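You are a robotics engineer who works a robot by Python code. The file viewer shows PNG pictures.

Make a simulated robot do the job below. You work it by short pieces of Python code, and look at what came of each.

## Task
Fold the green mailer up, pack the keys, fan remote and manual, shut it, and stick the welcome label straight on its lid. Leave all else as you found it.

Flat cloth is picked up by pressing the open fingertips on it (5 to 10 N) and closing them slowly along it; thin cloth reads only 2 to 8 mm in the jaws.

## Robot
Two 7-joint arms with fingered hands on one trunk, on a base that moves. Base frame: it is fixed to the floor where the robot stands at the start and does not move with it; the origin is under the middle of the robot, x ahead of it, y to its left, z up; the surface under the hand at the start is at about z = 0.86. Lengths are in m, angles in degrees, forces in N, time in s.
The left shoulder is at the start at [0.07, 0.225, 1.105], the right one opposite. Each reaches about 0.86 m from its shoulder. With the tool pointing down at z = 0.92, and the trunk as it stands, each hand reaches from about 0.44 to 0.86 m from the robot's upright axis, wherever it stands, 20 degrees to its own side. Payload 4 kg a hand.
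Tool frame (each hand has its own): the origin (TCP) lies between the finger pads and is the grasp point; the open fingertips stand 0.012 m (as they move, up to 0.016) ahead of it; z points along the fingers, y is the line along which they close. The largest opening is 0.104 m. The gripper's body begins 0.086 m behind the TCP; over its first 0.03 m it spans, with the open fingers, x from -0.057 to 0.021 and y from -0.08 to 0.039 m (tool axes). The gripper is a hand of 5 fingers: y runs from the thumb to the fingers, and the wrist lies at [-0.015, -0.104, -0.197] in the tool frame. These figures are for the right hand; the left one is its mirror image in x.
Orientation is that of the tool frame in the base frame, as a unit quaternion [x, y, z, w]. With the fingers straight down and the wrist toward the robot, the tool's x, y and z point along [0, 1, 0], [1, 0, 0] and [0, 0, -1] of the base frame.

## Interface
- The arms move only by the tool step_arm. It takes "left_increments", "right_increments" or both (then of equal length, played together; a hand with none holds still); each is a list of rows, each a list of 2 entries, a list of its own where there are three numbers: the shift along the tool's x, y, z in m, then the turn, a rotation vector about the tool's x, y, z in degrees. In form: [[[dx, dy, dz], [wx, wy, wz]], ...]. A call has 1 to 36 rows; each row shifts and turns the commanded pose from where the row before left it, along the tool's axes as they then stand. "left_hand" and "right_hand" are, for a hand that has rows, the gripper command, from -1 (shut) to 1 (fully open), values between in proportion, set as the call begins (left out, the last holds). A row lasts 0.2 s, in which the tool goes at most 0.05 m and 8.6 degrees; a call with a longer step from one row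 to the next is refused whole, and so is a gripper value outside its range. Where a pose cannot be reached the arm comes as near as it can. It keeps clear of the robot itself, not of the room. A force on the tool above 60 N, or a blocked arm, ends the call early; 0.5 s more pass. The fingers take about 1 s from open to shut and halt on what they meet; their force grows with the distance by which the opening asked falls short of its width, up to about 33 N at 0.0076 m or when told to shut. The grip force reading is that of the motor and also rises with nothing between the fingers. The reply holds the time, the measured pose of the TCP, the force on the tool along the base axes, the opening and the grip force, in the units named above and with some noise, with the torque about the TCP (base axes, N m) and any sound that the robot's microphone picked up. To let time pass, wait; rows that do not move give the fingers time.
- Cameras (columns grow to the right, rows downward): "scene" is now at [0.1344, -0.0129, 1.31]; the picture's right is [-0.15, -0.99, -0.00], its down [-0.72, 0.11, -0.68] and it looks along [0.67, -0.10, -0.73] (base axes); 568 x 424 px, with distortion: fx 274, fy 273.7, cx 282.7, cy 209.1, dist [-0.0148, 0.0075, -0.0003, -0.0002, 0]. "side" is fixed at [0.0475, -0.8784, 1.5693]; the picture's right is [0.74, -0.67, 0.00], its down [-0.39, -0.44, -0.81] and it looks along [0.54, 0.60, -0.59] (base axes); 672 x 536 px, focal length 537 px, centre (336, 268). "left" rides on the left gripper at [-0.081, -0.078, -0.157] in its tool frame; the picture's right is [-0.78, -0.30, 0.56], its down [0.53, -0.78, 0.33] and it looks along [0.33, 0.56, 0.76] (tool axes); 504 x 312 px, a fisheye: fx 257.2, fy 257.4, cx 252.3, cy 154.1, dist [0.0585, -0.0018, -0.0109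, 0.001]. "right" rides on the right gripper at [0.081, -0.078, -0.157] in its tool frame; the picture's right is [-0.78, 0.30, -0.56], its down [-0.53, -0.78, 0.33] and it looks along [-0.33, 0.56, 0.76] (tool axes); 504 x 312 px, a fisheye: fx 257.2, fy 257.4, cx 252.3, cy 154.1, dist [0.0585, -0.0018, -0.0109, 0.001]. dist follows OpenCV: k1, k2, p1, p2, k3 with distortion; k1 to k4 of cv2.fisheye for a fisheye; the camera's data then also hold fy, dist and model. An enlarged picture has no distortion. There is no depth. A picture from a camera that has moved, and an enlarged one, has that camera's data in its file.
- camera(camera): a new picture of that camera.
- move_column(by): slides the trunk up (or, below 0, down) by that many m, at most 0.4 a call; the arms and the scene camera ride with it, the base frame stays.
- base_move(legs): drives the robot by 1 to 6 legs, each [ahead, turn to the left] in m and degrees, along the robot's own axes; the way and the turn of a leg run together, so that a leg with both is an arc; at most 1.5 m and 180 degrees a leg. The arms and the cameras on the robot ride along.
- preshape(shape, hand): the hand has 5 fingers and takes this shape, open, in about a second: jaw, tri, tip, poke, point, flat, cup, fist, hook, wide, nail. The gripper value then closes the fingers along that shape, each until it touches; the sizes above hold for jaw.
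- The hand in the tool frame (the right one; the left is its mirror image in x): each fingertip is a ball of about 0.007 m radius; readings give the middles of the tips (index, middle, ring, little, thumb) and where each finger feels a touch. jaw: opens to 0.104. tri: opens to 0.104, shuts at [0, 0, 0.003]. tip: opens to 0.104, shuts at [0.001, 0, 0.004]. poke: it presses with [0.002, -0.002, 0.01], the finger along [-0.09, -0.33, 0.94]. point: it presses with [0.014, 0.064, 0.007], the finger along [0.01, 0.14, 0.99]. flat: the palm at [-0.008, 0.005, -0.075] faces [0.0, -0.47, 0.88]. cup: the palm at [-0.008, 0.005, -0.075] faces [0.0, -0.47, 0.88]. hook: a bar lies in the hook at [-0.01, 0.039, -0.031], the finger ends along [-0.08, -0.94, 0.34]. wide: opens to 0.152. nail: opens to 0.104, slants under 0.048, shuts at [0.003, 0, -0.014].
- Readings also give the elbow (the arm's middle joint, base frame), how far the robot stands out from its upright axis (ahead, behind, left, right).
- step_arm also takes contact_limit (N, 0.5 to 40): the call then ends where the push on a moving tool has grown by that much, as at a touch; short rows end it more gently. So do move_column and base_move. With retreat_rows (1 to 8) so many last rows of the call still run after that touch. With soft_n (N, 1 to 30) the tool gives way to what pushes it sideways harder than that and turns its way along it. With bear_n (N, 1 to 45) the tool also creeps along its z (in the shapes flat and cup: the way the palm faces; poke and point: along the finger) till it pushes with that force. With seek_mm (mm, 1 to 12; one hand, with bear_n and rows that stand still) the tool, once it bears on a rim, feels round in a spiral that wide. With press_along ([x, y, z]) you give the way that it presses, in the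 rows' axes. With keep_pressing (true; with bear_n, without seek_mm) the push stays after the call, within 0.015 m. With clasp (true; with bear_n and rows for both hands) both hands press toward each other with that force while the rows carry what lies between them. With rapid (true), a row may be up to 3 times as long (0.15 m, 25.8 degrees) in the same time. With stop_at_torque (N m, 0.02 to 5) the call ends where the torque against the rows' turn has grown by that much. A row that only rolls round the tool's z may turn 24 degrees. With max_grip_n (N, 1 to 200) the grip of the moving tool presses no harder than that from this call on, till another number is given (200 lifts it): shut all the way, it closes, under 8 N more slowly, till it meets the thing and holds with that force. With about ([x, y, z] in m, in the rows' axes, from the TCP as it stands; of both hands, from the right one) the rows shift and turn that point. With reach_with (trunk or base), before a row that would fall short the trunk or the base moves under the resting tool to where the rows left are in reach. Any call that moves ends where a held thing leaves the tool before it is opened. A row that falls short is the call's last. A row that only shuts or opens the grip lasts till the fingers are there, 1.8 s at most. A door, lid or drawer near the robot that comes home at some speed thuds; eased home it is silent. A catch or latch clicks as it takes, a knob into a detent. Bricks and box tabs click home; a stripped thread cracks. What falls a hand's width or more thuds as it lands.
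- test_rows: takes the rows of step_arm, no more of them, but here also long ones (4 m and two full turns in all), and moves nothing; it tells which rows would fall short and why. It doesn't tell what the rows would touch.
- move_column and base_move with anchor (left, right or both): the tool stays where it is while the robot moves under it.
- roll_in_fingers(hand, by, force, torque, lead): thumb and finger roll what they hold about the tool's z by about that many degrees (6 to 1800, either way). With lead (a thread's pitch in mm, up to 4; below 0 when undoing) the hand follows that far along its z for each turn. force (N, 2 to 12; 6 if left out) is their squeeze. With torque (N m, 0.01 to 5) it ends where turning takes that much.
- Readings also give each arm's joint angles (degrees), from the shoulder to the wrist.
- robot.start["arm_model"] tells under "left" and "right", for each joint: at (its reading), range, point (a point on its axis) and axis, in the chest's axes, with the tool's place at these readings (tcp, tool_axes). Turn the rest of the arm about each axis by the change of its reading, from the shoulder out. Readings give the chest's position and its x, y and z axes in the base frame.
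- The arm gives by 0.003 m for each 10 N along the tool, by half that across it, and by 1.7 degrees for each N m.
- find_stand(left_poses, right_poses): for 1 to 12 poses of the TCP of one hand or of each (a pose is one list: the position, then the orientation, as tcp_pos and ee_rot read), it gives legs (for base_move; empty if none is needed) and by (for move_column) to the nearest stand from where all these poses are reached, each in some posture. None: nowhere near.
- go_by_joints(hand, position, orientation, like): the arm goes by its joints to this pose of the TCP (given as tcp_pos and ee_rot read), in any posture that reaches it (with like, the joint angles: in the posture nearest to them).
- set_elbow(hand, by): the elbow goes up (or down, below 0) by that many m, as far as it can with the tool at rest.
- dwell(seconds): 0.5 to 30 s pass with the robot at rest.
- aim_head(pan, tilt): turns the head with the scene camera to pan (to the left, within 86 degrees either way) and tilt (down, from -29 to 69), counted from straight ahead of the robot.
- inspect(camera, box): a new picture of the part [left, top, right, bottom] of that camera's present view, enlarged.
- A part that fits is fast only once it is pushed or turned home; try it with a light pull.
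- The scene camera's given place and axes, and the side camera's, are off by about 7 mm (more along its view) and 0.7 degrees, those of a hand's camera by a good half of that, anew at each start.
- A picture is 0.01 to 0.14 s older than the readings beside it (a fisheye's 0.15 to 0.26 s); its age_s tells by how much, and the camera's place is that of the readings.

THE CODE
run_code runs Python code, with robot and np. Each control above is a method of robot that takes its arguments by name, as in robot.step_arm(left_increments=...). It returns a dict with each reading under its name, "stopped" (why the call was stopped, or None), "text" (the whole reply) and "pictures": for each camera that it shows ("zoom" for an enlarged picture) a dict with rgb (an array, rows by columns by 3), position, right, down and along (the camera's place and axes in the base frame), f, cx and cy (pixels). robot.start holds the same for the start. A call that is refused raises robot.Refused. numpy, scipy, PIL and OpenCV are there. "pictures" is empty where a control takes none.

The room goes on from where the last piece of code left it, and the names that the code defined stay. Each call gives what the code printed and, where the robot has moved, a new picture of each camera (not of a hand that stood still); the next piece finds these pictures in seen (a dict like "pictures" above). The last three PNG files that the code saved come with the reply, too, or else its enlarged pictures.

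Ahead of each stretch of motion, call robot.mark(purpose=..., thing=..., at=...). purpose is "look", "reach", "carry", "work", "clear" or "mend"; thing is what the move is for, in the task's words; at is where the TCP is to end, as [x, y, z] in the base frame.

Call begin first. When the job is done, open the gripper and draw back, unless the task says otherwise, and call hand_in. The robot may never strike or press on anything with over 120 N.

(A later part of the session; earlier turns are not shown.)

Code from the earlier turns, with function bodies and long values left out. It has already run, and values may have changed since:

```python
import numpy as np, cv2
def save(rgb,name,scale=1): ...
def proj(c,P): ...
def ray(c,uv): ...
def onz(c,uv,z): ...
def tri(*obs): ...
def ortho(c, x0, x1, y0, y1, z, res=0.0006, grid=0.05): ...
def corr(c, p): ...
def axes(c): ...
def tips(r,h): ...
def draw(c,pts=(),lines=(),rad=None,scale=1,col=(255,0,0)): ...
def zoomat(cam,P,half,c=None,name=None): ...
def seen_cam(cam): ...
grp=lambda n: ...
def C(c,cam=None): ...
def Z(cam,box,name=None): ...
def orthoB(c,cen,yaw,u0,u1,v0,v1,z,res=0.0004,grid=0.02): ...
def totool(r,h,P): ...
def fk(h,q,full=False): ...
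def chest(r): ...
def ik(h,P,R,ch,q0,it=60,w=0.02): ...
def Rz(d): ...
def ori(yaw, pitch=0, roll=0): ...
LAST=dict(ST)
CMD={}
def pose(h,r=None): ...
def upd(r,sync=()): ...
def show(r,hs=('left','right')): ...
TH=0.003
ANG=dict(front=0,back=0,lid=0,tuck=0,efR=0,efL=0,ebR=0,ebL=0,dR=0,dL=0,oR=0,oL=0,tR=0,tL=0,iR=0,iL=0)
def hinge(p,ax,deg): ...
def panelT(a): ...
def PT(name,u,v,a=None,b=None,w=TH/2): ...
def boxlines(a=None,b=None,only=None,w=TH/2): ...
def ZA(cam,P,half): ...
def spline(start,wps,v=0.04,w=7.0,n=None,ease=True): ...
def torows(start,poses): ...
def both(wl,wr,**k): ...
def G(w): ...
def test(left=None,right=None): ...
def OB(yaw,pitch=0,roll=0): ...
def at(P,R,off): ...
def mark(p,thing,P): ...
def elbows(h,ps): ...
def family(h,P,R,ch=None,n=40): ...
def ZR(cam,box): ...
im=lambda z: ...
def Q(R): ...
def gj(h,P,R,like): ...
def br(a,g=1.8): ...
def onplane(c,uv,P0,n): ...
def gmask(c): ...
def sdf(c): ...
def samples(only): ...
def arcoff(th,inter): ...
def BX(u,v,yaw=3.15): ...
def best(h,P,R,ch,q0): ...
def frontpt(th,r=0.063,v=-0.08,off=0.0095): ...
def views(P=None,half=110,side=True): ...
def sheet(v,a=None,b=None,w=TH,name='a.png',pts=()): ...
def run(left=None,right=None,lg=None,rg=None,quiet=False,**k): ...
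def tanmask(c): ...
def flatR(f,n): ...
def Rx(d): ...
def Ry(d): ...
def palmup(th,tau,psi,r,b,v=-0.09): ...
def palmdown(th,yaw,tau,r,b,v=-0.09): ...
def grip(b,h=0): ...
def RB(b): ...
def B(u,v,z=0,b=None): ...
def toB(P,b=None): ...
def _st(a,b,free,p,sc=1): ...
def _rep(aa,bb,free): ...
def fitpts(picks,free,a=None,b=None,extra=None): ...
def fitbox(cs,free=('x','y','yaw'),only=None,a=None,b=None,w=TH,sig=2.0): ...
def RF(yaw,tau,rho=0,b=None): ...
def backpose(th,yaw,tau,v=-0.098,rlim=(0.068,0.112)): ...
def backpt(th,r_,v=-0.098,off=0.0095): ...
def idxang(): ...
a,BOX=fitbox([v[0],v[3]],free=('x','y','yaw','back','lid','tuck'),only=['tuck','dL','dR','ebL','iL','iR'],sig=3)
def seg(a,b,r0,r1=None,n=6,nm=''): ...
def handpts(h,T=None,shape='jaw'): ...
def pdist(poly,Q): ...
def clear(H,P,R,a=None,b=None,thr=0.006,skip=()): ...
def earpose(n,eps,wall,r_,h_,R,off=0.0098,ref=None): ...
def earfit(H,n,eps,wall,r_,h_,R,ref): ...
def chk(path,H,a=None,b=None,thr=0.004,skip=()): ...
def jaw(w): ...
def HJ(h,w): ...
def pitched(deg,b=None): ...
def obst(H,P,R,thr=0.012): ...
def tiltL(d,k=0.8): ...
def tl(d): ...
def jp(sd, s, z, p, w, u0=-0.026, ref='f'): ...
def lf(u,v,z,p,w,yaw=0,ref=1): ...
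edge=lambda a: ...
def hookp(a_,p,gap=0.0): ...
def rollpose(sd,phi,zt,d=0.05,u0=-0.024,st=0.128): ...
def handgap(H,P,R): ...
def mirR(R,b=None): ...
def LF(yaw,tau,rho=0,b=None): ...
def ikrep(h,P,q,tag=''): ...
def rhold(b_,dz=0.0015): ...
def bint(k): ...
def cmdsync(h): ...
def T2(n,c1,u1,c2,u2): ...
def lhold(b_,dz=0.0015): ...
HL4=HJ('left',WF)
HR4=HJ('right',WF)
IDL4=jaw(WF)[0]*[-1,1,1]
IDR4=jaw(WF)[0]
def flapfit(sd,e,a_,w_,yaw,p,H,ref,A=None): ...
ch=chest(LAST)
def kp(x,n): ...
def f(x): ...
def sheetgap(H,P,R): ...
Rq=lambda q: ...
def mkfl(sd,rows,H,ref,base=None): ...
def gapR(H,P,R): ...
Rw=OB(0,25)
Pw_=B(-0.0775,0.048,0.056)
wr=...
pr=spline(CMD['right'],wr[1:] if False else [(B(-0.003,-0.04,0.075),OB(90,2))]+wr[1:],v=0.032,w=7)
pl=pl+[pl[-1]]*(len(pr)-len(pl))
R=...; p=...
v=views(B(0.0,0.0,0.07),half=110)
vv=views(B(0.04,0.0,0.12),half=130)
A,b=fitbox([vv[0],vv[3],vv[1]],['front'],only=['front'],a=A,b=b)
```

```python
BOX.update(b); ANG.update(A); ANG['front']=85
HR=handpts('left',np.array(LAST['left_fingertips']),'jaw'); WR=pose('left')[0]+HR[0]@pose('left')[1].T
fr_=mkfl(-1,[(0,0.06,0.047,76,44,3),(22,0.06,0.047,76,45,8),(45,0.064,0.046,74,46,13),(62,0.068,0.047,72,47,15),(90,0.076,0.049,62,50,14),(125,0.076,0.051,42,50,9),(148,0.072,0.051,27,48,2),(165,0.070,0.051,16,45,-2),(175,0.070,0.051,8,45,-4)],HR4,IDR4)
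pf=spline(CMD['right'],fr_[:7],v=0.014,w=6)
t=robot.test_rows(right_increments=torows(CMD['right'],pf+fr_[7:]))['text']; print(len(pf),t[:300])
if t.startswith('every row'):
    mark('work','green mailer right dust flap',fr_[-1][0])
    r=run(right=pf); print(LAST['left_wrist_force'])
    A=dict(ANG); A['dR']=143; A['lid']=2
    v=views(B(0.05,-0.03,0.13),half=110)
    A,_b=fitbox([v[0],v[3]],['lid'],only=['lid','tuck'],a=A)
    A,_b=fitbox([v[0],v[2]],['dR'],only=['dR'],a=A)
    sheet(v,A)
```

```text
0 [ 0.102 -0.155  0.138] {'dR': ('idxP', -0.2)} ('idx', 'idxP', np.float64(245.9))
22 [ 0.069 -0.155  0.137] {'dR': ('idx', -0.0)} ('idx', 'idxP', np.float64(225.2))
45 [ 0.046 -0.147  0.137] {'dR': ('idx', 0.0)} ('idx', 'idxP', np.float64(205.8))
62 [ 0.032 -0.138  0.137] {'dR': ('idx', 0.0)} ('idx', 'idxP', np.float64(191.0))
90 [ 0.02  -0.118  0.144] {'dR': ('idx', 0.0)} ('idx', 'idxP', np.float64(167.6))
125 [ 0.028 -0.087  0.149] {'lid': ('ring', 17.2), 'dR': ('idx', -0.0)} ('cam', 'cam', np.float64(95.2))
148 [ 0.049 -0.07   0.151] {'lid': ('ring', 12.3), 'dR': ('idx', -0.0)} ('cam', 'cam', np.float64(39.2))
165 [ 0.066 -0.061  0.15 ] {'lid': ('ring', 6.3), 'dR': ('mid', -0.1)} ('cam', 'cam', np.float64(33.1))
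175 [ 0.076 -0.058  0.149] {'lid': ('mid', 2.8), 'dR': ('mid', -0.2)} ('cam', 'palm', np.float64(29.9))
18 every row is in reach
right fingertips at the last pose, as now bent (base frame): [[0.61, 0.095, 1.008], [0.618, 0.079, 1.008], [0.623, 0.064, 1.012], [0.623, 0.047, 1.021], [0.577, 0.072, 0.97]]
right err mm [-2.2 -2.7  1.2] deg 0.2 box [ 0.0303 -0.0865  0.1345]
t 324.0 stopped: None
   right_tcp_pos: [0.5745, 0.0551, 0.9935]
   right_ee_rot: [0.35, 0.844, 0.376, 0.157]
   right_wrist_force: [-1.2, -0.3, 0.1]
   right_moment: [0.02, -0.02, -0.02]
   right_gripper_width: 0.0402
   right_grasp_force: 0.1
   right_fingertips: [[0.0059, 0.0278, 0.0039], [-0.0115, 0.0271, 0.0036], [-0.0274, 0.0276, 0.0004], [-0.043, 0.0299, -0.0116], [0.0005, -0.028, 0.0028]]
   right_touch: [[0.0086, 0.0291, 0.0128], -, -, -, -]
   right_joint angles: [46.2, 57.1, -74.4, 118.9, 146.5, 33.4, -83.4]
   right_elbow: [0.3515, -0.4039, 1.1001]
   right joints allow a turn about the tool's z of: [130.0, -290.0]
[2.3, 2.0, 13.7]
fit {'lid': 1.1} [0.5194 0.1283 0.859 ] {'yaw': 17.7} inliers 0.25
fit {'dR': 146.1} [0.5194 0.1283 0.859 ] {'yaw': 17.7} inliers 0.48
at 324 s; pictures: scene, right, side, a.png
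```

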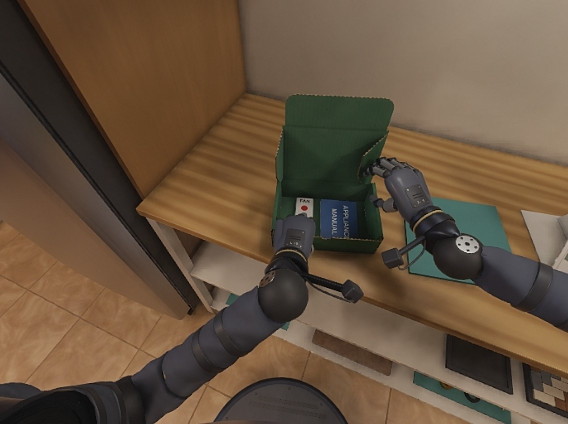

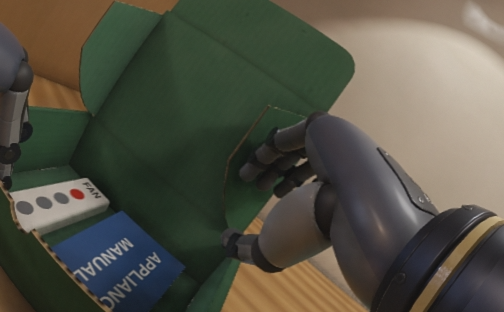

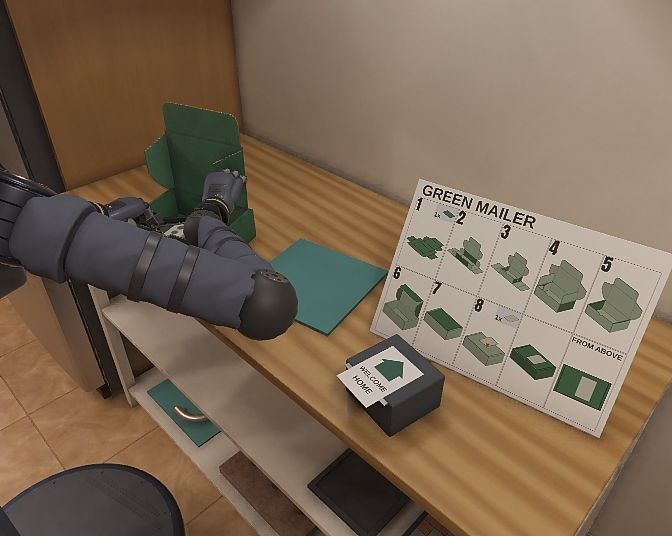

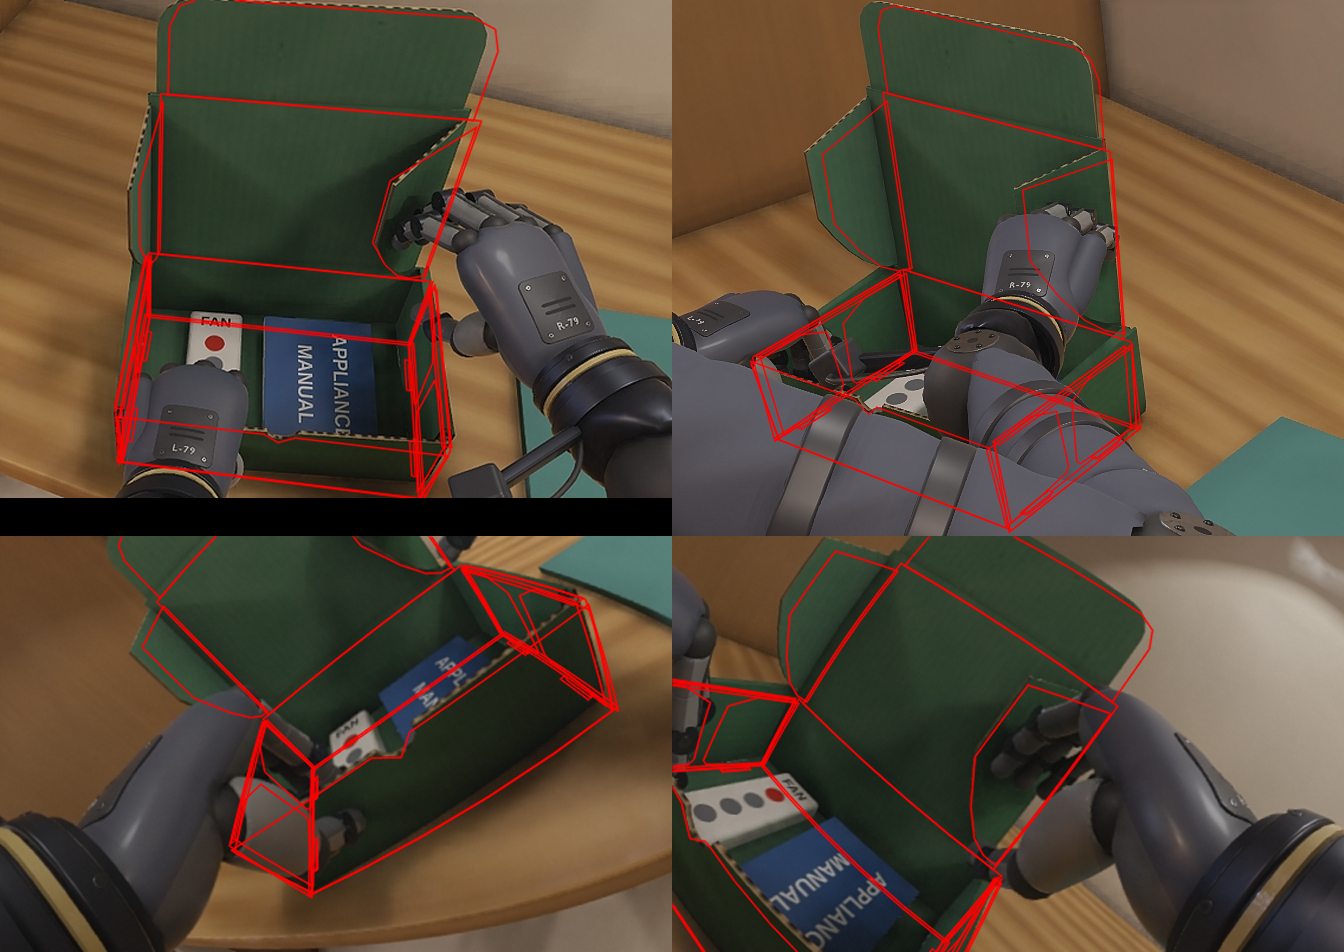

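```python
A,b=fitbox([v[0],v[3]],['x','y','yaw','lid'],only=['lid','tuck','dL'],a=A)
A,b=fitbox([v[0],v[2]],['dR'],only=['dR'],a=A,b=b)
A,b=fitbox([v[0],v[1]],['front'],only=['front'],a=A,b=b)
sheet(v,A,b)
z=ZA('scene',B(-0.02,-0.11,0.05),45); save(cv2.resize(np.asarray(z['rgb']).astype(np.uint8),None,fx=1.6,fy=1.6),'b.png')
z=ZA('left',B(-0.04,-0.11,0.05),80); save(cv2.resize(np.asarray(z['rgb']).astype(np.uint8),None,fx=1.6,fy=1.6),'c.png')
```

```text
fit {'lid': 1.0} [0.5198 0.1319 0.859 ] {'yaw': 20.72} inliers 0.58
fit {'dR': 137.7} [0.5198 0.1319 0.859 ] {'yaw': 20.72} inliers 0.59
fit {'front': 84.8} [0.5198 0.1319 0.859 ] {'yaw': 20.72} inliers 0.64
at 324 s; pictures: a.png, b.png, c.png
```

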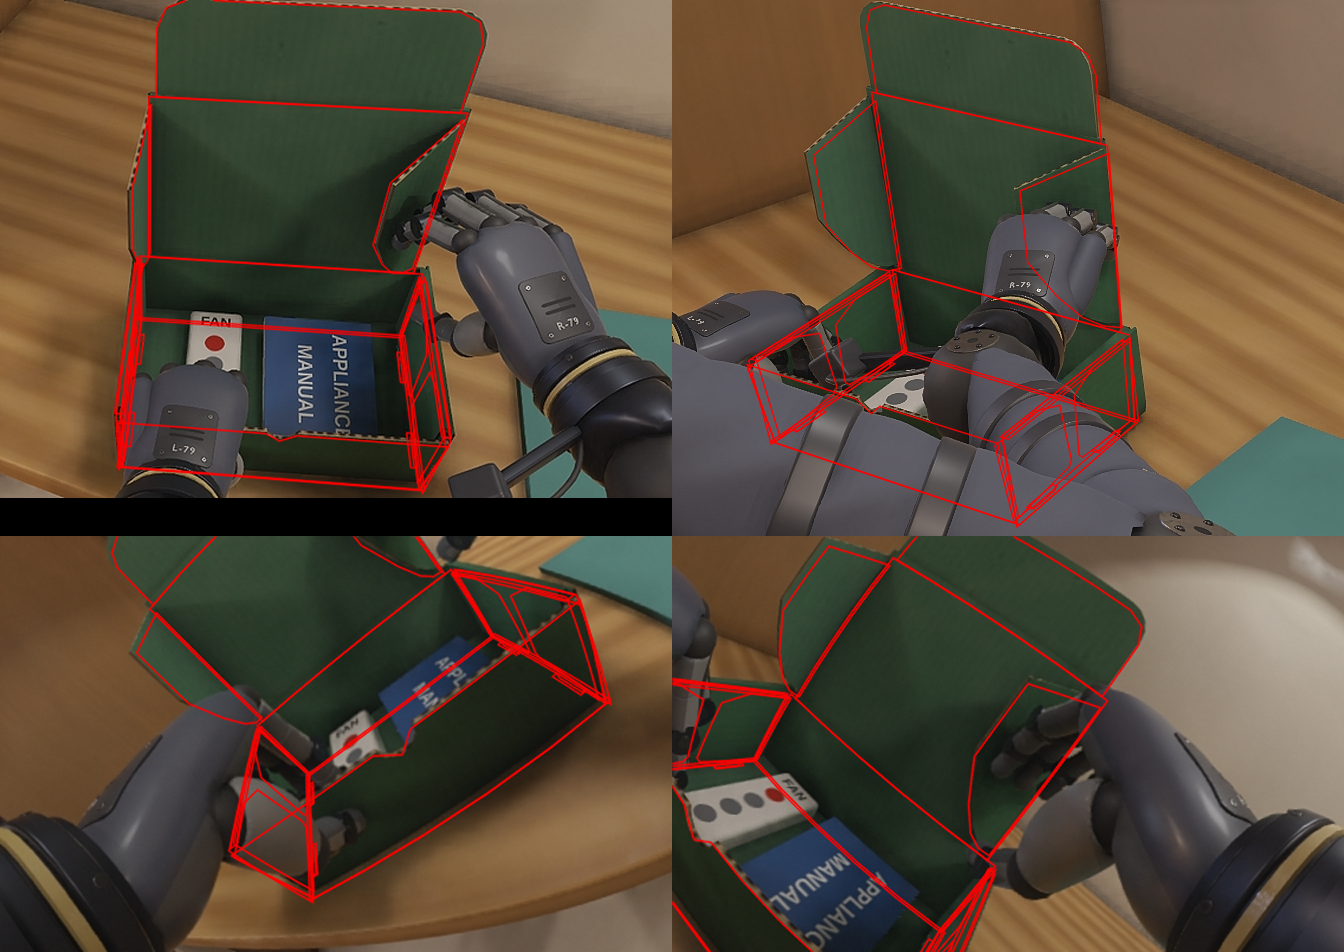

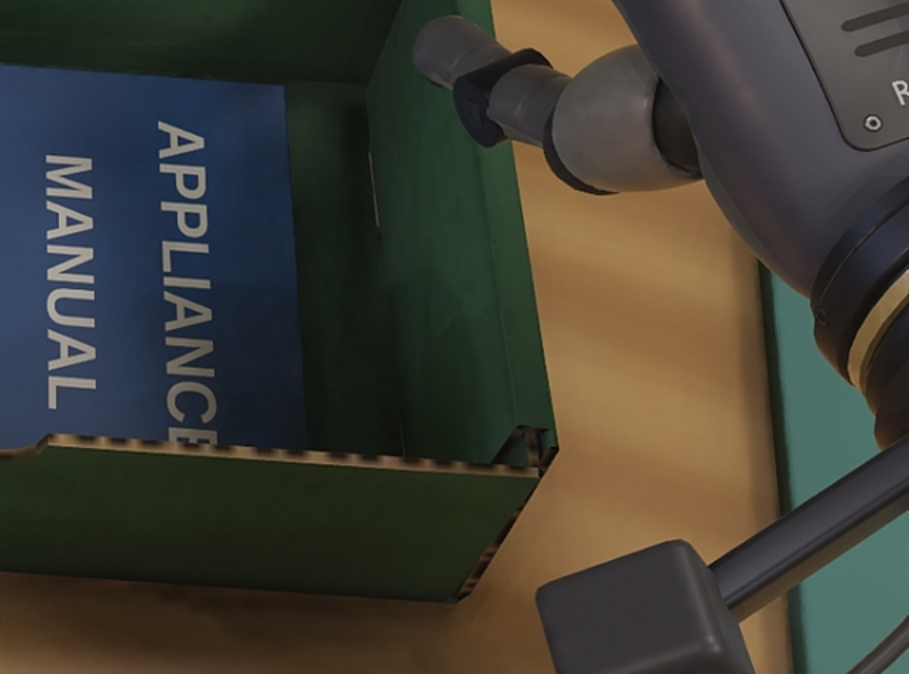

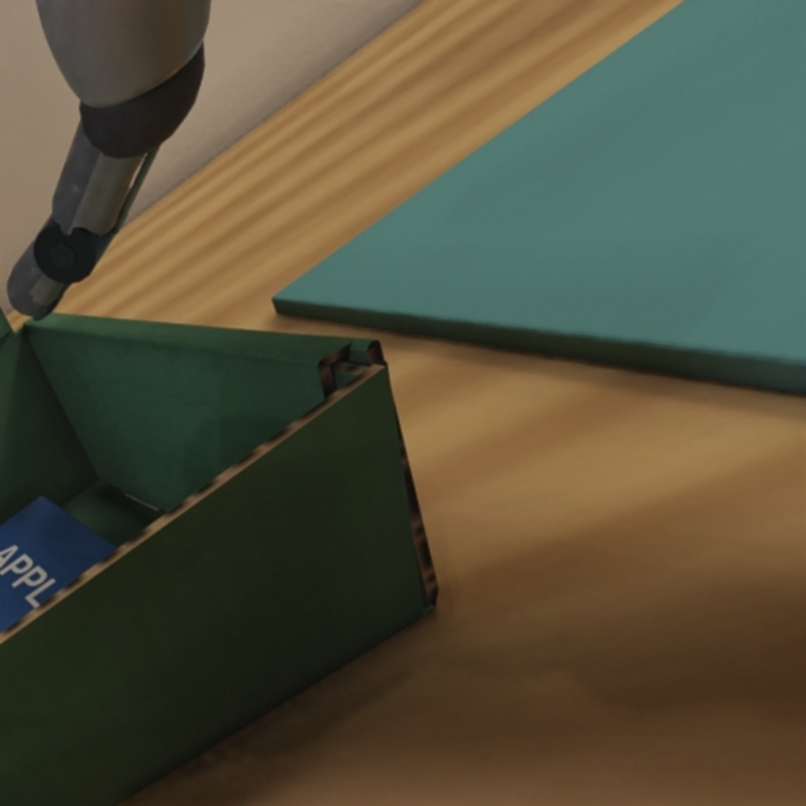

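```python
BOX.update(b); ANG.update(A)
f3=mkfl(-1,[(160,0.072,0.051,17,46,-2),(174,0.072,0.051,9,45,-5)],HR4,IDR4)
pf=spline(CMD['right'],f3,v=0.009,w=4)
t=robot.test_rows(right_increments=torows(CMD['right'],pf))['text']; print(len(pf),t[:100])
if t.startswith('every row'):
    r=run(right=pf); print(LAST['left_wrist_force'])
    A=dict(ANG); A['dR']=170; A['lid']=-4
    v=views(B(0.05,-0.03,0.15),half=110)
    A,b=fitbox([v[0],v[3]],['x','y','yaw','lid'],only=['lid','tuck','dL'],a=A)
    A,b=fitbox([v[0],v[2]],['dR'],only=['dR'],a=A,b=b)
    sheet(v,A,b)
```

```text
160 [ 0.063 -0.063  0.152] {'lid': ('ring', 9.3), 'dR': ('idx', -0.0)} ('cam', 'cam', np.float64(35.4))
174 [ 0.077 -0.058  0.151] {'lid': ('mid', 3.3), 'dR': ('mid', -0.2)} ('cam', 'palm', np.float64(37.4))
7 every row is in reach
right fingertips at the last pose, as now bent (base frame): [[0.615, 0.106, 1
right err mm [ 1.1  0.3 -1.4] deg 0.2 box [ 0.0579 -0.0678  0.1335]
t 325.7 stopped: None
   right_tcp_pos: [0.5979, 0.0889, 0.9925]
   right_ee_rot: [0.465, 0.798, 0.331, 0.191]
   right_wrist_force: [-2.1, 0.4, 0.5]
   right_moment: [0.01, -0.03, 0.03]
   right_gripper_width: 0.0403
   right_grasp_force: 0.0
   right_fingertips: [[0.0064, 0.0274, 0.0047], [-0.0115, 0.0271, 0.0036], [-0.0274, 0.0276, 0.0004], [-0.043, 0.0299, -0.0116], [0.0005, -0.028, 0.0028]]
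   right_touch: [[0.0101, 0.0292, 0.0121], -, -, -, -]
   right_joint angles: [50.6, 43.8, -76.6, 116.4, 157.4, 57.8, -93.6]
   right_elbow: [0.3887, -0.3381, 1.0747]
   right joints allow a turn about the tool's z of: [120.0, -300.0]
[4.8, 1.1, 13.6]
fit {'lid': -8.3} [0.5216 0.1332 0.859 ] {'yaw': 20.62} inliers 0.55
fit {'dR': 171.9} [0.5216 0.1332 0.859 ] {'yaw': 20.62} inliers 0.3
at 326 s; pictures: scene, right, side, a.png
```

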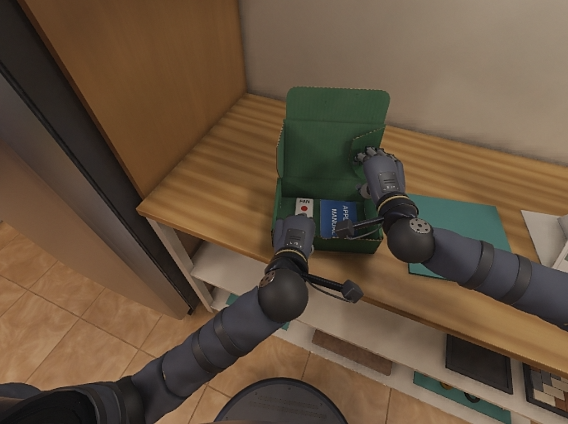

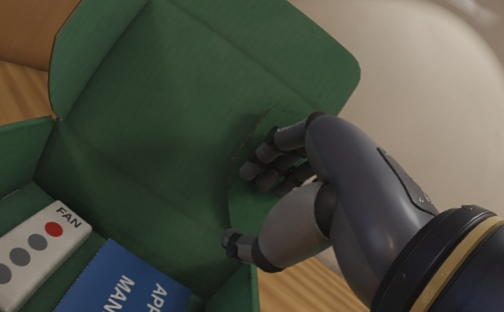

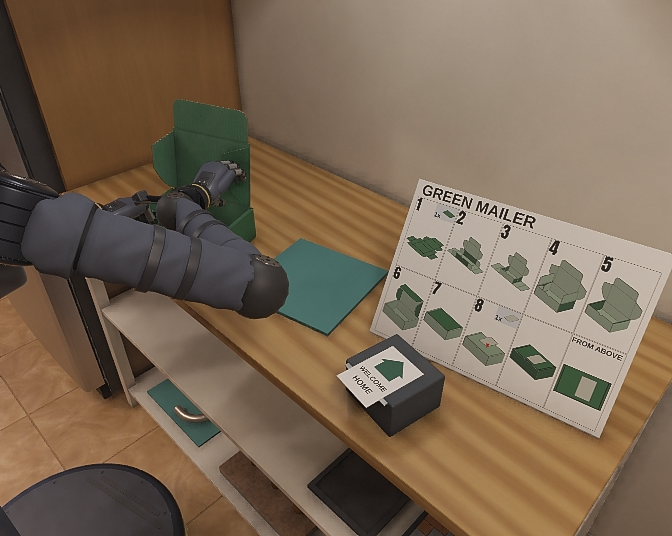

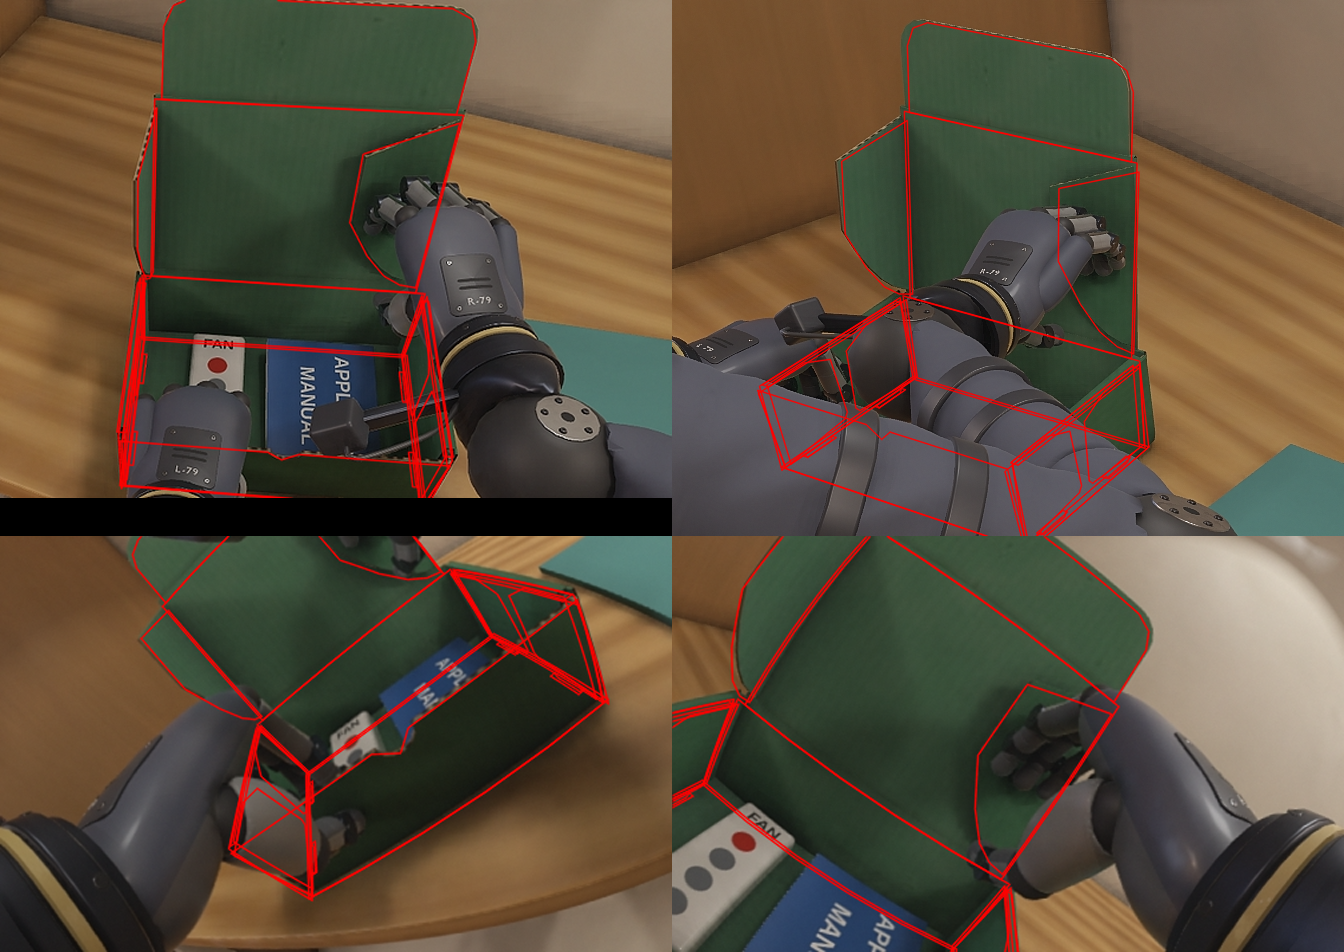

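```python
BOX.update(b); ANG.update(A); cmdsync('left')
AE=dict(ANG); AE['dR']=90; AE['lid']=-3
pL,RL=CMD['left']; pLm=pose('left')[0]
uB=RB(BOX)[:,0]; vB=RB(BOX)[:,1]; zB=np.array([0,0,1.])
wl=[(pLm+0.003*uB+0.004*zB,RL),(pLm+0.003*uB+0.03*zB,RL),(pLm+0.0*uB+0.02*vB+0.058*zB,OB(-10,27)),(B(-0.05,0.14,0.128),OB(-45,40)),at(B(0.022,0.142,0.165),OB(-76,50),IDL4)]
wr=[at(B(0.058,-0.064,0.153),OB(10,45),IDR4),at(B(0.028,-0.07,0.158),OB(12,45),IDR4),at(B(0.0,-0.06,0.175),OB(9,43),IDR4),at(B(0.005,-0.025,0.235),OB(4,38),IDR4),at(B(0.05,0.005,0.305),OB(0,30),IDR4)]
pl=[(pLm+0.002*uB+0.0*zB,RL)]*2+spline((pLm+0.002*uB,RL),wl[1:],v=0.028,w=7.5)
prr=spline(CMD['right'],wr,v=0.022,w=6)
print(len(pl),len(prr))
N=max(len(pl),len(prr)+2); prr=spline(CMD['right'],wr[:1],n=2)+[wr[0]]*1+spline(wr[0],wr[1:],v=0.025,w=6,n=N-3); pl=pl+[pl[-1]]*(len(prr)-len(pl))
def gap2(HL_,PL,HR_,PR):
    a_=PL[0]+HL_[0]@PL[1].T; b_=PR[0]+HR_[0]@PR[1].T; D=np.linalg.norm(a_[:,None]-b_[None],axis=2)-HL_[1][:,None]-HR_[1][None]; i,j=np.unravel_index(D.argmin(),D.shape); return HL_[2][i],HR_[2][j],round(float(D.min())*1000)
print([gap2(HL4,a_,HR4,b_) for a_,b_ in zip(pl,prr)])
print('L'); chk(pl,HL4,AE,thr=0.006); print('R'); chk(prr,HR4,AE,thr=0.006)
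print(robot.test_rows(left_increments=torows(CMD['left'],pl),right_increments=torows(CMD['right'],prr))['text'][:400])
```

```text
left cmd-meas mm [-2.1 -0.7 -9.3] deg [-0.3  0.3 -0.2]
17 14
[('cam', 'cam', 34), ('cam', 'cam', 26), ('cam', 'cam', 23), ('cam', 'cam', 15), ('cam', 'cam', 22), ('cam', 'cam', 29), ('cam', 'cam', 39), ('cam', 'cam', 64), ('cam', 'cam', 89), ('cam', 'cam', 114), ('cam', 'cam', 140), ('idx', 'th', 146), ('idx', 'th', 150), ('idx', 'th', 153), ('mid', 'th', 156), ('mid', 'th', 157), ('mid', 'th', 158)]
L
3 [-0.073  0.047  0.084] {'front': ('th', 5.1)}
R
0 [ 0.046 -0.071  0.136] {'dR': ('lit', -6.3)}
1 [ 0.038 -0.074  0.136] {'dR': ('ringP', -3.9)}
2 [ 0.038 -0.074  0.136] {'dR': ('ringP', -3.9)}
3 [ 0.031 -0.077  0.137] {'dR': ('ringP', -4.9)}
4 [ 0.016 -0.081  0.139] {'dR': ('ring', -7.2)}
5 [-0.001 -0.077  0.145] {'dR': ('ring', -1.0)}
right hand would fall short: row 9, 10 (row 9: joint 5 at its end (1 is at the shoulder); short by 0.005 m and 1.0 degrees; another posture of the arm reaches the last pose; with reach_with the robot looks for a place from which the rows are in reach)
left fingertips at the last pose, as now bent (base frame): [[0.483, 0.285, 1.007], [0.496, 0.296, 1.007], [0.509, 0.309, 1.008], [0.517, 0.324, 1.0
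at 326 s; pictures: scene, side
```

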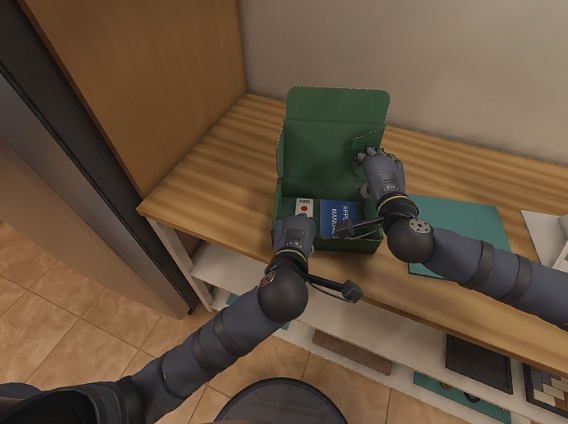

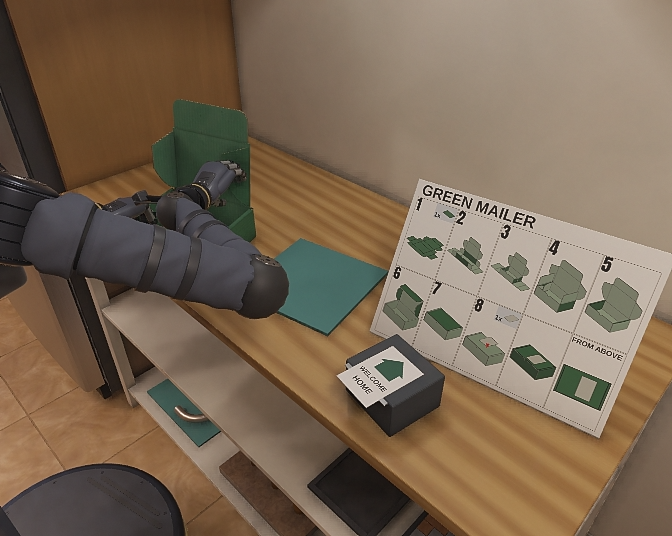

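```python
ch=chest(LAST) if 'chest' in globals() else ch
def tk(phi,lid,d,off,pt,ref,v_=0.01,yaw=0,base=None):
    A=dict(base or ANG); A['tuck']=phi; A['lid']=lid
    return at(PT('tuck',0.303+d,v_,A,w=TH/2-off),OB(yaw,pt),ref)
Z3=np.zeros(3)
FUT=[tk(0,-3,0.054,0,28,Z3),tk(35,-3,0.054,0,52,Z3),tk(70,-3,0.054,0,72,Z3),tk(110,-3,0.045,0.0085,55,IDR4),tk(110,30,0.042,0.0085,52,IDR4),tk(108,65,0.038,0.0085,50,IDR4)]
q=np.array(LAST['right_joint angles'])
for P in wr+FUT: q=ikrep('right',P,q,'A')
q=np.array(LAST['right_joint angles']); q[4]-=180; q[5]*=-1; q[6]+=180
for P in wr+FUT: q=ikrep('right',P,q,'B')
```

```text
A [0.583 0.078 0.995] e 0.0 0.0 [ 51  47 -79 120 157  58 -92] elb [ 0.38 -0.35  1.08] wr [ 0.41 -0.04  1.06]
A [0.557 0.061 1.   ] e 0.0 0.0 [ 53  52 -83 126 155  59 -90] elb [ 0.38 -0.38  1.1 ] wr [ 0.39 -0.07  1.07]
A [0.526 0.061 1.018] e 0.0 0.0 [ 48  49 -77 133 160  69 -98] elb [ 0.37 -0.37  1.08] wr [ 0.35 -0.06  1.09]
A [0.516 0.096 1.08 ] e 11.3 2.9 [  27   16  -39  135  163   83 -143] elb [ 0.31 -0.22  0.95] wr [ 0.34 -0.    1.17]
A [0.545 0.141 1.154] e 1.5 0.4 [  41   -8  -29  121  163   99 -160] elb [ 0.33 -0.07  0.99] wr [0.37 0.06 1.27]
A [0.617 0.18  1.139] e 2.9 0.8 [  44  -12  -23  102  163   87 -162] elb [ 0.34 -0.05  1.02] wr [0.45 0.1  1.26]
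A [0.587 0.169 1.133] e 0.0 0.0 [  41   12  -49  116  153   73 -130] elb [ 0.37 -0.18  0.99] wr [0.39 0.08 1.17]
A [0.566 0.161 1.11 ] e 0.0 0.0 [  29   16  -53  114  119   57 -108] elb [ 0.31 -0.21  0.95] wr [0.37 0.07 1.07]
A [0.553 0.149 1.064] e 0.0 0.0 [  30   18  -54  119  139   68 -120] elb [ 0.32 -0.22  0.96] wr [0.35 0.06 1.09]
A [0.484 0.123 1.028] e 0.0 0.0 [  18   19  -58  128  131   72 -121] elb [ 0.27 -0.25  0.93] wr [0.28 0.03 1.07]
A [0.44  0.107 0.955] e 0.0 0.0 [   4   21  -58  126  118   64 -113] elb [ 0.2  -0.28  0.92] wr [0.24 0.02 1.  ]
B [0.583 0.078 0.995] e 0.0 0.0 [ 41  45 -66 120 -22 -55  79] elb [ 0.36 -0.35  1.05] wr [ 0.41 -0.04  1.06]
B [0.557 0.061 1.   ] e 0.0 0.0 [ 33  47 -60 126 -22 -53  74] elb [ 0.34 -0.37  1.04] wr [ 0.39 -0.07  1.07]
B [0.526 0.061 1.018] e 0.0 0.0 [ 29  43 -55 133 -19 -64  66] elb [ 0.33 -0.36  1.02] wr [ 0.35 -0.06  1.09]
B [0.516 0.096 1.08 ] e 0.0 0.0 [ 36  25 -49 134 -11 -86  49] elb [ 0.35 -0.25  0.99] wr [ 0.34 -0.    1.17]
B [0.545 0.141 1.154] e 0.0 0.0 [  61   16  -51  121    7 -102   54] elb [ 0.43 -0.18  1.08] wr [0.37 0.06 1.27]
B [0.617 0.18  1.139] e 0.0 0.0 [ 71  18 -61 102  15 -87  60] elb [ 0.45 -0.18  1.14] wr [0.45 0.1  1.26]
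B [0.587 0.169 1.133] e 0.0 0.0 [ 52  19 -60 116 -22 -79  63] elb [ 0.41 -0.2   1.04] wr [0.39 0.08 1.17]
B [0.566 0.161 1.11 ] e 0.0 0.0 [ 34  19 -59 114 -59 -62  75] elb [ 0.34 -0.22  0.97] wr [0.37 0.07 1.07]
B [0.553 0.149 1.064] e 0.0 0.0 [ 27  16 -52 119 -41 -66  58] elb [ 0.31 -0.22  0.95] wr [0.35 0.06 1.09]
B [0.484 0.123 1.028] e 0.0 0.0 [ 12  15 -52 128 -50 -66  54] elb [ 0.23 -0.24  0.92] wr [0.28 0.03 1.07]
B [0.44  0.107 0.955] e 0.0 0.0 [  0  18 -54 126 -63 -60  64] elb [ 0.17 -0.27  0.91] wr [0.24 0.02 1.  ]
at 326 s; pictures: none, as the robot has not moved
```

```python
for pt in (36,40,44,48):
    wr=[at(B(0.058,-0.064,0.153),OB(10,46),IDR4),at(B(0.028,-0.07,0.158),OB(13,48),IDR4),at(B(0.0,-0.06,0.178),OB(12,50),IDR4),at(B(0.012,-0.025,0.24),OB(8,50),IDR4),at(B(0.06,0.005,0.312),OB(2,pt+4),IDR4),at(B(0.105,0.014,0.316),OB(0,pt),IDR4)]
    FUT[0]=tk(0,-3,0.054,0,pt,Z3); FUT[1]=tk(35,-3,0.054,0,58,Z3)
    pth=spline(CMD['right'],wr+FUT[:4],v=0.04,w=8,ease=False)
    print(pt,len(pth),robot.test_rows(right_increments=torows(CMD['right'],pth))['text'][:200].split('\n')[0])
    q=np.array(LAST['right_joint angles'])
    for P in wr[3:]+FUT[:2]: q=ikrep('right',P,q,' A')
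```

```text
36 15 every row is in reach
 A [0.527 0.099 1.081] e 0.0 0.0 [  44   38  -66  133  158   73 -109] elb [ 0.38 -0.32  1.04] wr [ 0.34 -0.02  1.13]
 A [0.557 0.145 1.156] e 4.8 1.2 [  38    0  -34  123  163   87 -153] elb [ 0.34 -0.12  0.98] wr [0.37 0.05 1.24]
 A [0.595 0.169 1.162] e 3.0 0.8 [  43   -6  -30  111  163   86 -156] elb [ 0.35 -0.08  1.01] wr [0.41 0.08 1.26]
 A [0.617 0.18  1.139] e 3.7 0.9 [  43   -5  -30  106  163   80 -154] elb [ 0.35 -0.09  1.  ] wr [0.43 0.1  1.24]
 A [0.587 0.169 1.133] e 0.0 0.0 [  40   14  -52  115  146   69 -124] elb [ 0.36 -0.19  0.99] wr [0.38 0.08 1.15]
40 15 every row is in reach
 A [0.527 0.099 1.081] e 0.0 0.0 [  44   38  -66  133  158   73 -109] elb [ 0.38 -0.32  1.04] wr [ 0.34 -0.02  1.13]
 A [0.558 0.145 1.155] e 2.6 0.7 [  40    7  -39  124  163   84 -145] elb [ 0.36 -0.15  0.99] wr [0.37 0.05 1.22]
 A [0.596 0.17  1.16 ] e 2.4 0.6 [  43   -1  -34  113  163   83 -150] elb [ 0.36 -0.11  1.  ] wr [0.41 0.08 1.24]
 A [0.617 0.18  1.139] e 2.6 0.7 [  43    0  -35  108  163   78 -147] elb [ 0.36 -0.11  1.  ] wr [0.43 0.09 1.22]
 A [0.587 0.169 1.133] e 0.0 0.0 [  40   14  -52  115  146   69 -123] elb [ 0.36 -0.19  0.99] wr [0.38 0.08 1.15]
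44 14 every row is in reach
 A [0.527 0.099 1.081] e 0.0 0.0 [  44   38  -66  133  158   73 -109] elb [ 0.38 -0.32  1.04] wr [ 0.34 -0.02  1.13]
 A [0.559 0.146 1.153] e 0.0 0.0 [  42   13  -45  124  162   81 -137] elb [ 0.37 -0.18  1.  ] wr [0.37 0.05 1.21]
 A [0.597 0.17  1.159] e 0.1 0.0 [  45    5  -40  114  163   80 -142] elb [ 0.37 -0.13  1.01] wr [0.4  0.08 1.23]
 A [0.617 0.18  1.139] e 0.0 0.0 [  45    6  -41  109  163   75 -139] elb [ 0.37 -0.14  1.01] wr [0.42 0.09 1.21]
 A [0.587 0.169 1.133] e 0.0 0.0 [  41   15  -52  115  146   69 -123] elb [ 0.36 -0.19  0.99] wr [0.38 0.08 1.15]
48 14 every row is in reach
 A [0.527 0.099 1.081] e 0.0 0.0 [  44   38  -66  133  158   73 -109] elb [ 0.38 -0.32  1.04] wr [ 0.34 -0.02  1.13]
 A [0.56  0.146 1.152] e 0.0 0.0 [  42   16  -49  124  158   78 -131] elb [ 0.37 -0.2   1.  ] wr [0.36 0.05 1.19]
 A [0.598 0.17  1.157] e 0.0 0.0 [  45    8  -44  114  160   77 -137] elb [ 0.37 -0.15  1.01] wr [0.4  0.08 1.21]
 A [0.617 0.18  1.139] e 0.0 0.0 [  45    9  -44  109  160   72 -134] elb [ 0.38 -0.15  1.01] wr [0.42 0.09 1.19]
 A [0.587 0.169 1.133] e 0.0 0.0 [  41   15  -52  115  146   69 -123] elb [ 0.36 -0.19  0.99] wr [0.38 0.08 1.15]
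at 326 s; pictures: scene, side
```

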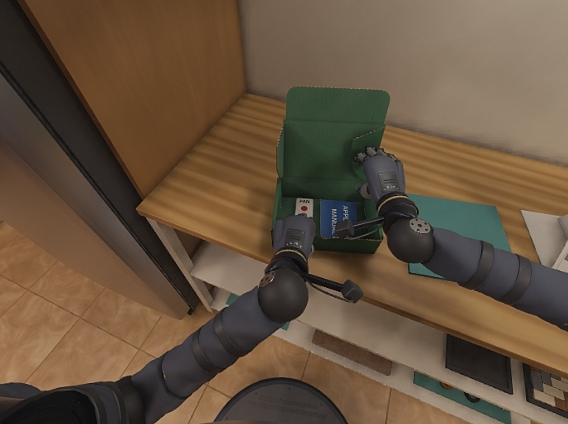

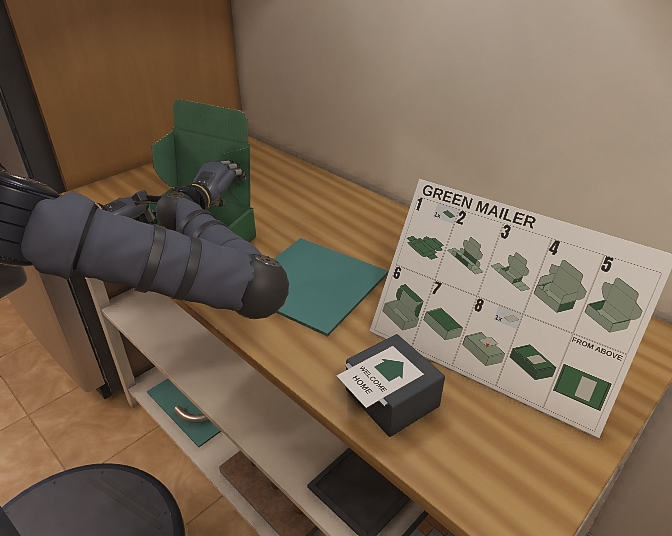

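```python
wr=[at(B(0.066,-0.061,0.152),OB(10,45),IDR4),at(B(0.028,-0.07,0.158),OB(13,48),IDR4),at(B(0.0,-0.06,0.178),OB(12,50),IDR4),at(B(0.012,-0.025,0.24),OB(8,50),IDR4),at(B(0.056,0.005,0.308),OB(2,44),IDR4)]
wl=[(pLm+0.003*uB+0.004*vB+0.028*zB,RL),(pLm+0.0*uB+0.028*vB+0.056*zB,OB(-12,27)),(B(-0.05,0.145,0.128),OB(-45,40)),at(B(0.022,0.142,0.165),OB(-76,50),IDL4)]
pl=[(pLm+0.002*uB,RL)]*2+spline((pLm+0.002*uB,RL),wl,v=0.03,w=8)
N=len(pl); prr=spline(CMD['right'],wr[:1],n=2)+[wr[0]]*3+spline(wr[0],wr[1:],v=0.025,w=6,n=N-5)
g=[gap2(HL4,a_,HR4,b_) for a_,b_ in zip(pl,prr)]; print(N,[x[2] for x in g])
print('L'); chk(pl,HL4,AE,thr=0.005); print('R'); chk(prr[7:],HR4,AE,thr=0.005)
t=robot.test_rows(left_increments=torows(CMD['left'],pl),right_increments=torows(CMD['right'],prr))['text']; print(t[:200])
if t.startswith('every row'):
    mark('reach','green mailer tuck flap',FUT[0][0])
    r=run(left=pl,right=prr,lg=G(0.04))
    A=dict(AE)
    v=views(B(0.05,0.0,0.17),half=130)
    A,b=fitbox([v[0],v[3],v[1]],['x','y','yaw','lid'],only=['lid','tuck','oL','oR','front'],a=A)
    sheet(v,A,b)
```

```text
16 [38, 33, 31, 31, 52, 69, 94, 112, 135, 156, 162, 158, 156, 156, 154, 154]
L
3 [-0.073  0.052  0.086] {'front': ('th', 4.9)}
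R
every row is in reach
left fingertips at the last pose, as now bent (base frame): [[0.483, 0.285, 1.007], [0.496, 0.296, 1.007], [0.509, 0.309, 1.008], [0.517, 0.324, 1.018], [0.482, 0.296, 0.999]]
ri
left err mm [-2.   1.4 -0.5] deg 0.6 box [0.0216 0.165  0.1461]
right err mm [ 3.   2.1 -0.3] deg 0.1 box [ 0.0378 -0.0009  0.2915]
t 329.5 stopped: None
   left_tcp_pos: [0.4837, 0.2952, 1.0051]
   left_ee_rot: [0.866, 0.273, 0.127, 0.4]
   left_wrist_force: [-0.9, 0.4, 0.0]
   left_moment: [0.0, 0.02, -0.02]
   left_gripper_width: 0.041
   left_grasp_force: 0.0
   left_fingertips: [[-0.0063, 0.027, 0.0037], [0.011, 0.0267, 0.0041], [0.0283, 0.028, 0.0007], [0.0417, 0.0302, -0.0123], [0.0001, -0.0279, 0.0033]]
   left_joint angles: [78.7, 57.3, -105.9, 90.4, 18.7, 41.8, 54.7]
   left_elbow: [0.0991, 0.5489, 1.1886]
   right_tcp_pos: [0.5573, 0.1457, 1.1505]
   right_ee_rot: [0.514, 0.772, 0.311, 0.208]
   right_wrist_force: [-0.5, -0.8, 0.2]
   right_moment: [0.03, 0.01, -0.03]
   right_gripper_width: 0.0403
   right_grasp_force: 0.2
   right_fingertips: [[0.0064, 0.0268, 0.004], [-0.0115, 0.0271, 0.0036], [-0.0274, 0.0276, 0.0004], [-0.043, 0.0299, -0.0116], [0.0005, -0.028, 0.0028]]
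   right_joint angles: [40.8, 9.5, -41.8, 124.3, 164.2, 84.5, -141.6]
   right_elbow: [0.3615, -0.1626, 0.9921]
   left joints allow a turn about the tool's z of: [360.0, -40.0]
   right joints allow a turn about the tool's z of: [50.0, 0.0]
fit {'lid': -4.7} [0.5261 0.1348 0.859 ] {'yaw': 22.3} inliers 0.49
at 329 s; pictures: scene, right, left, side, a.png
```

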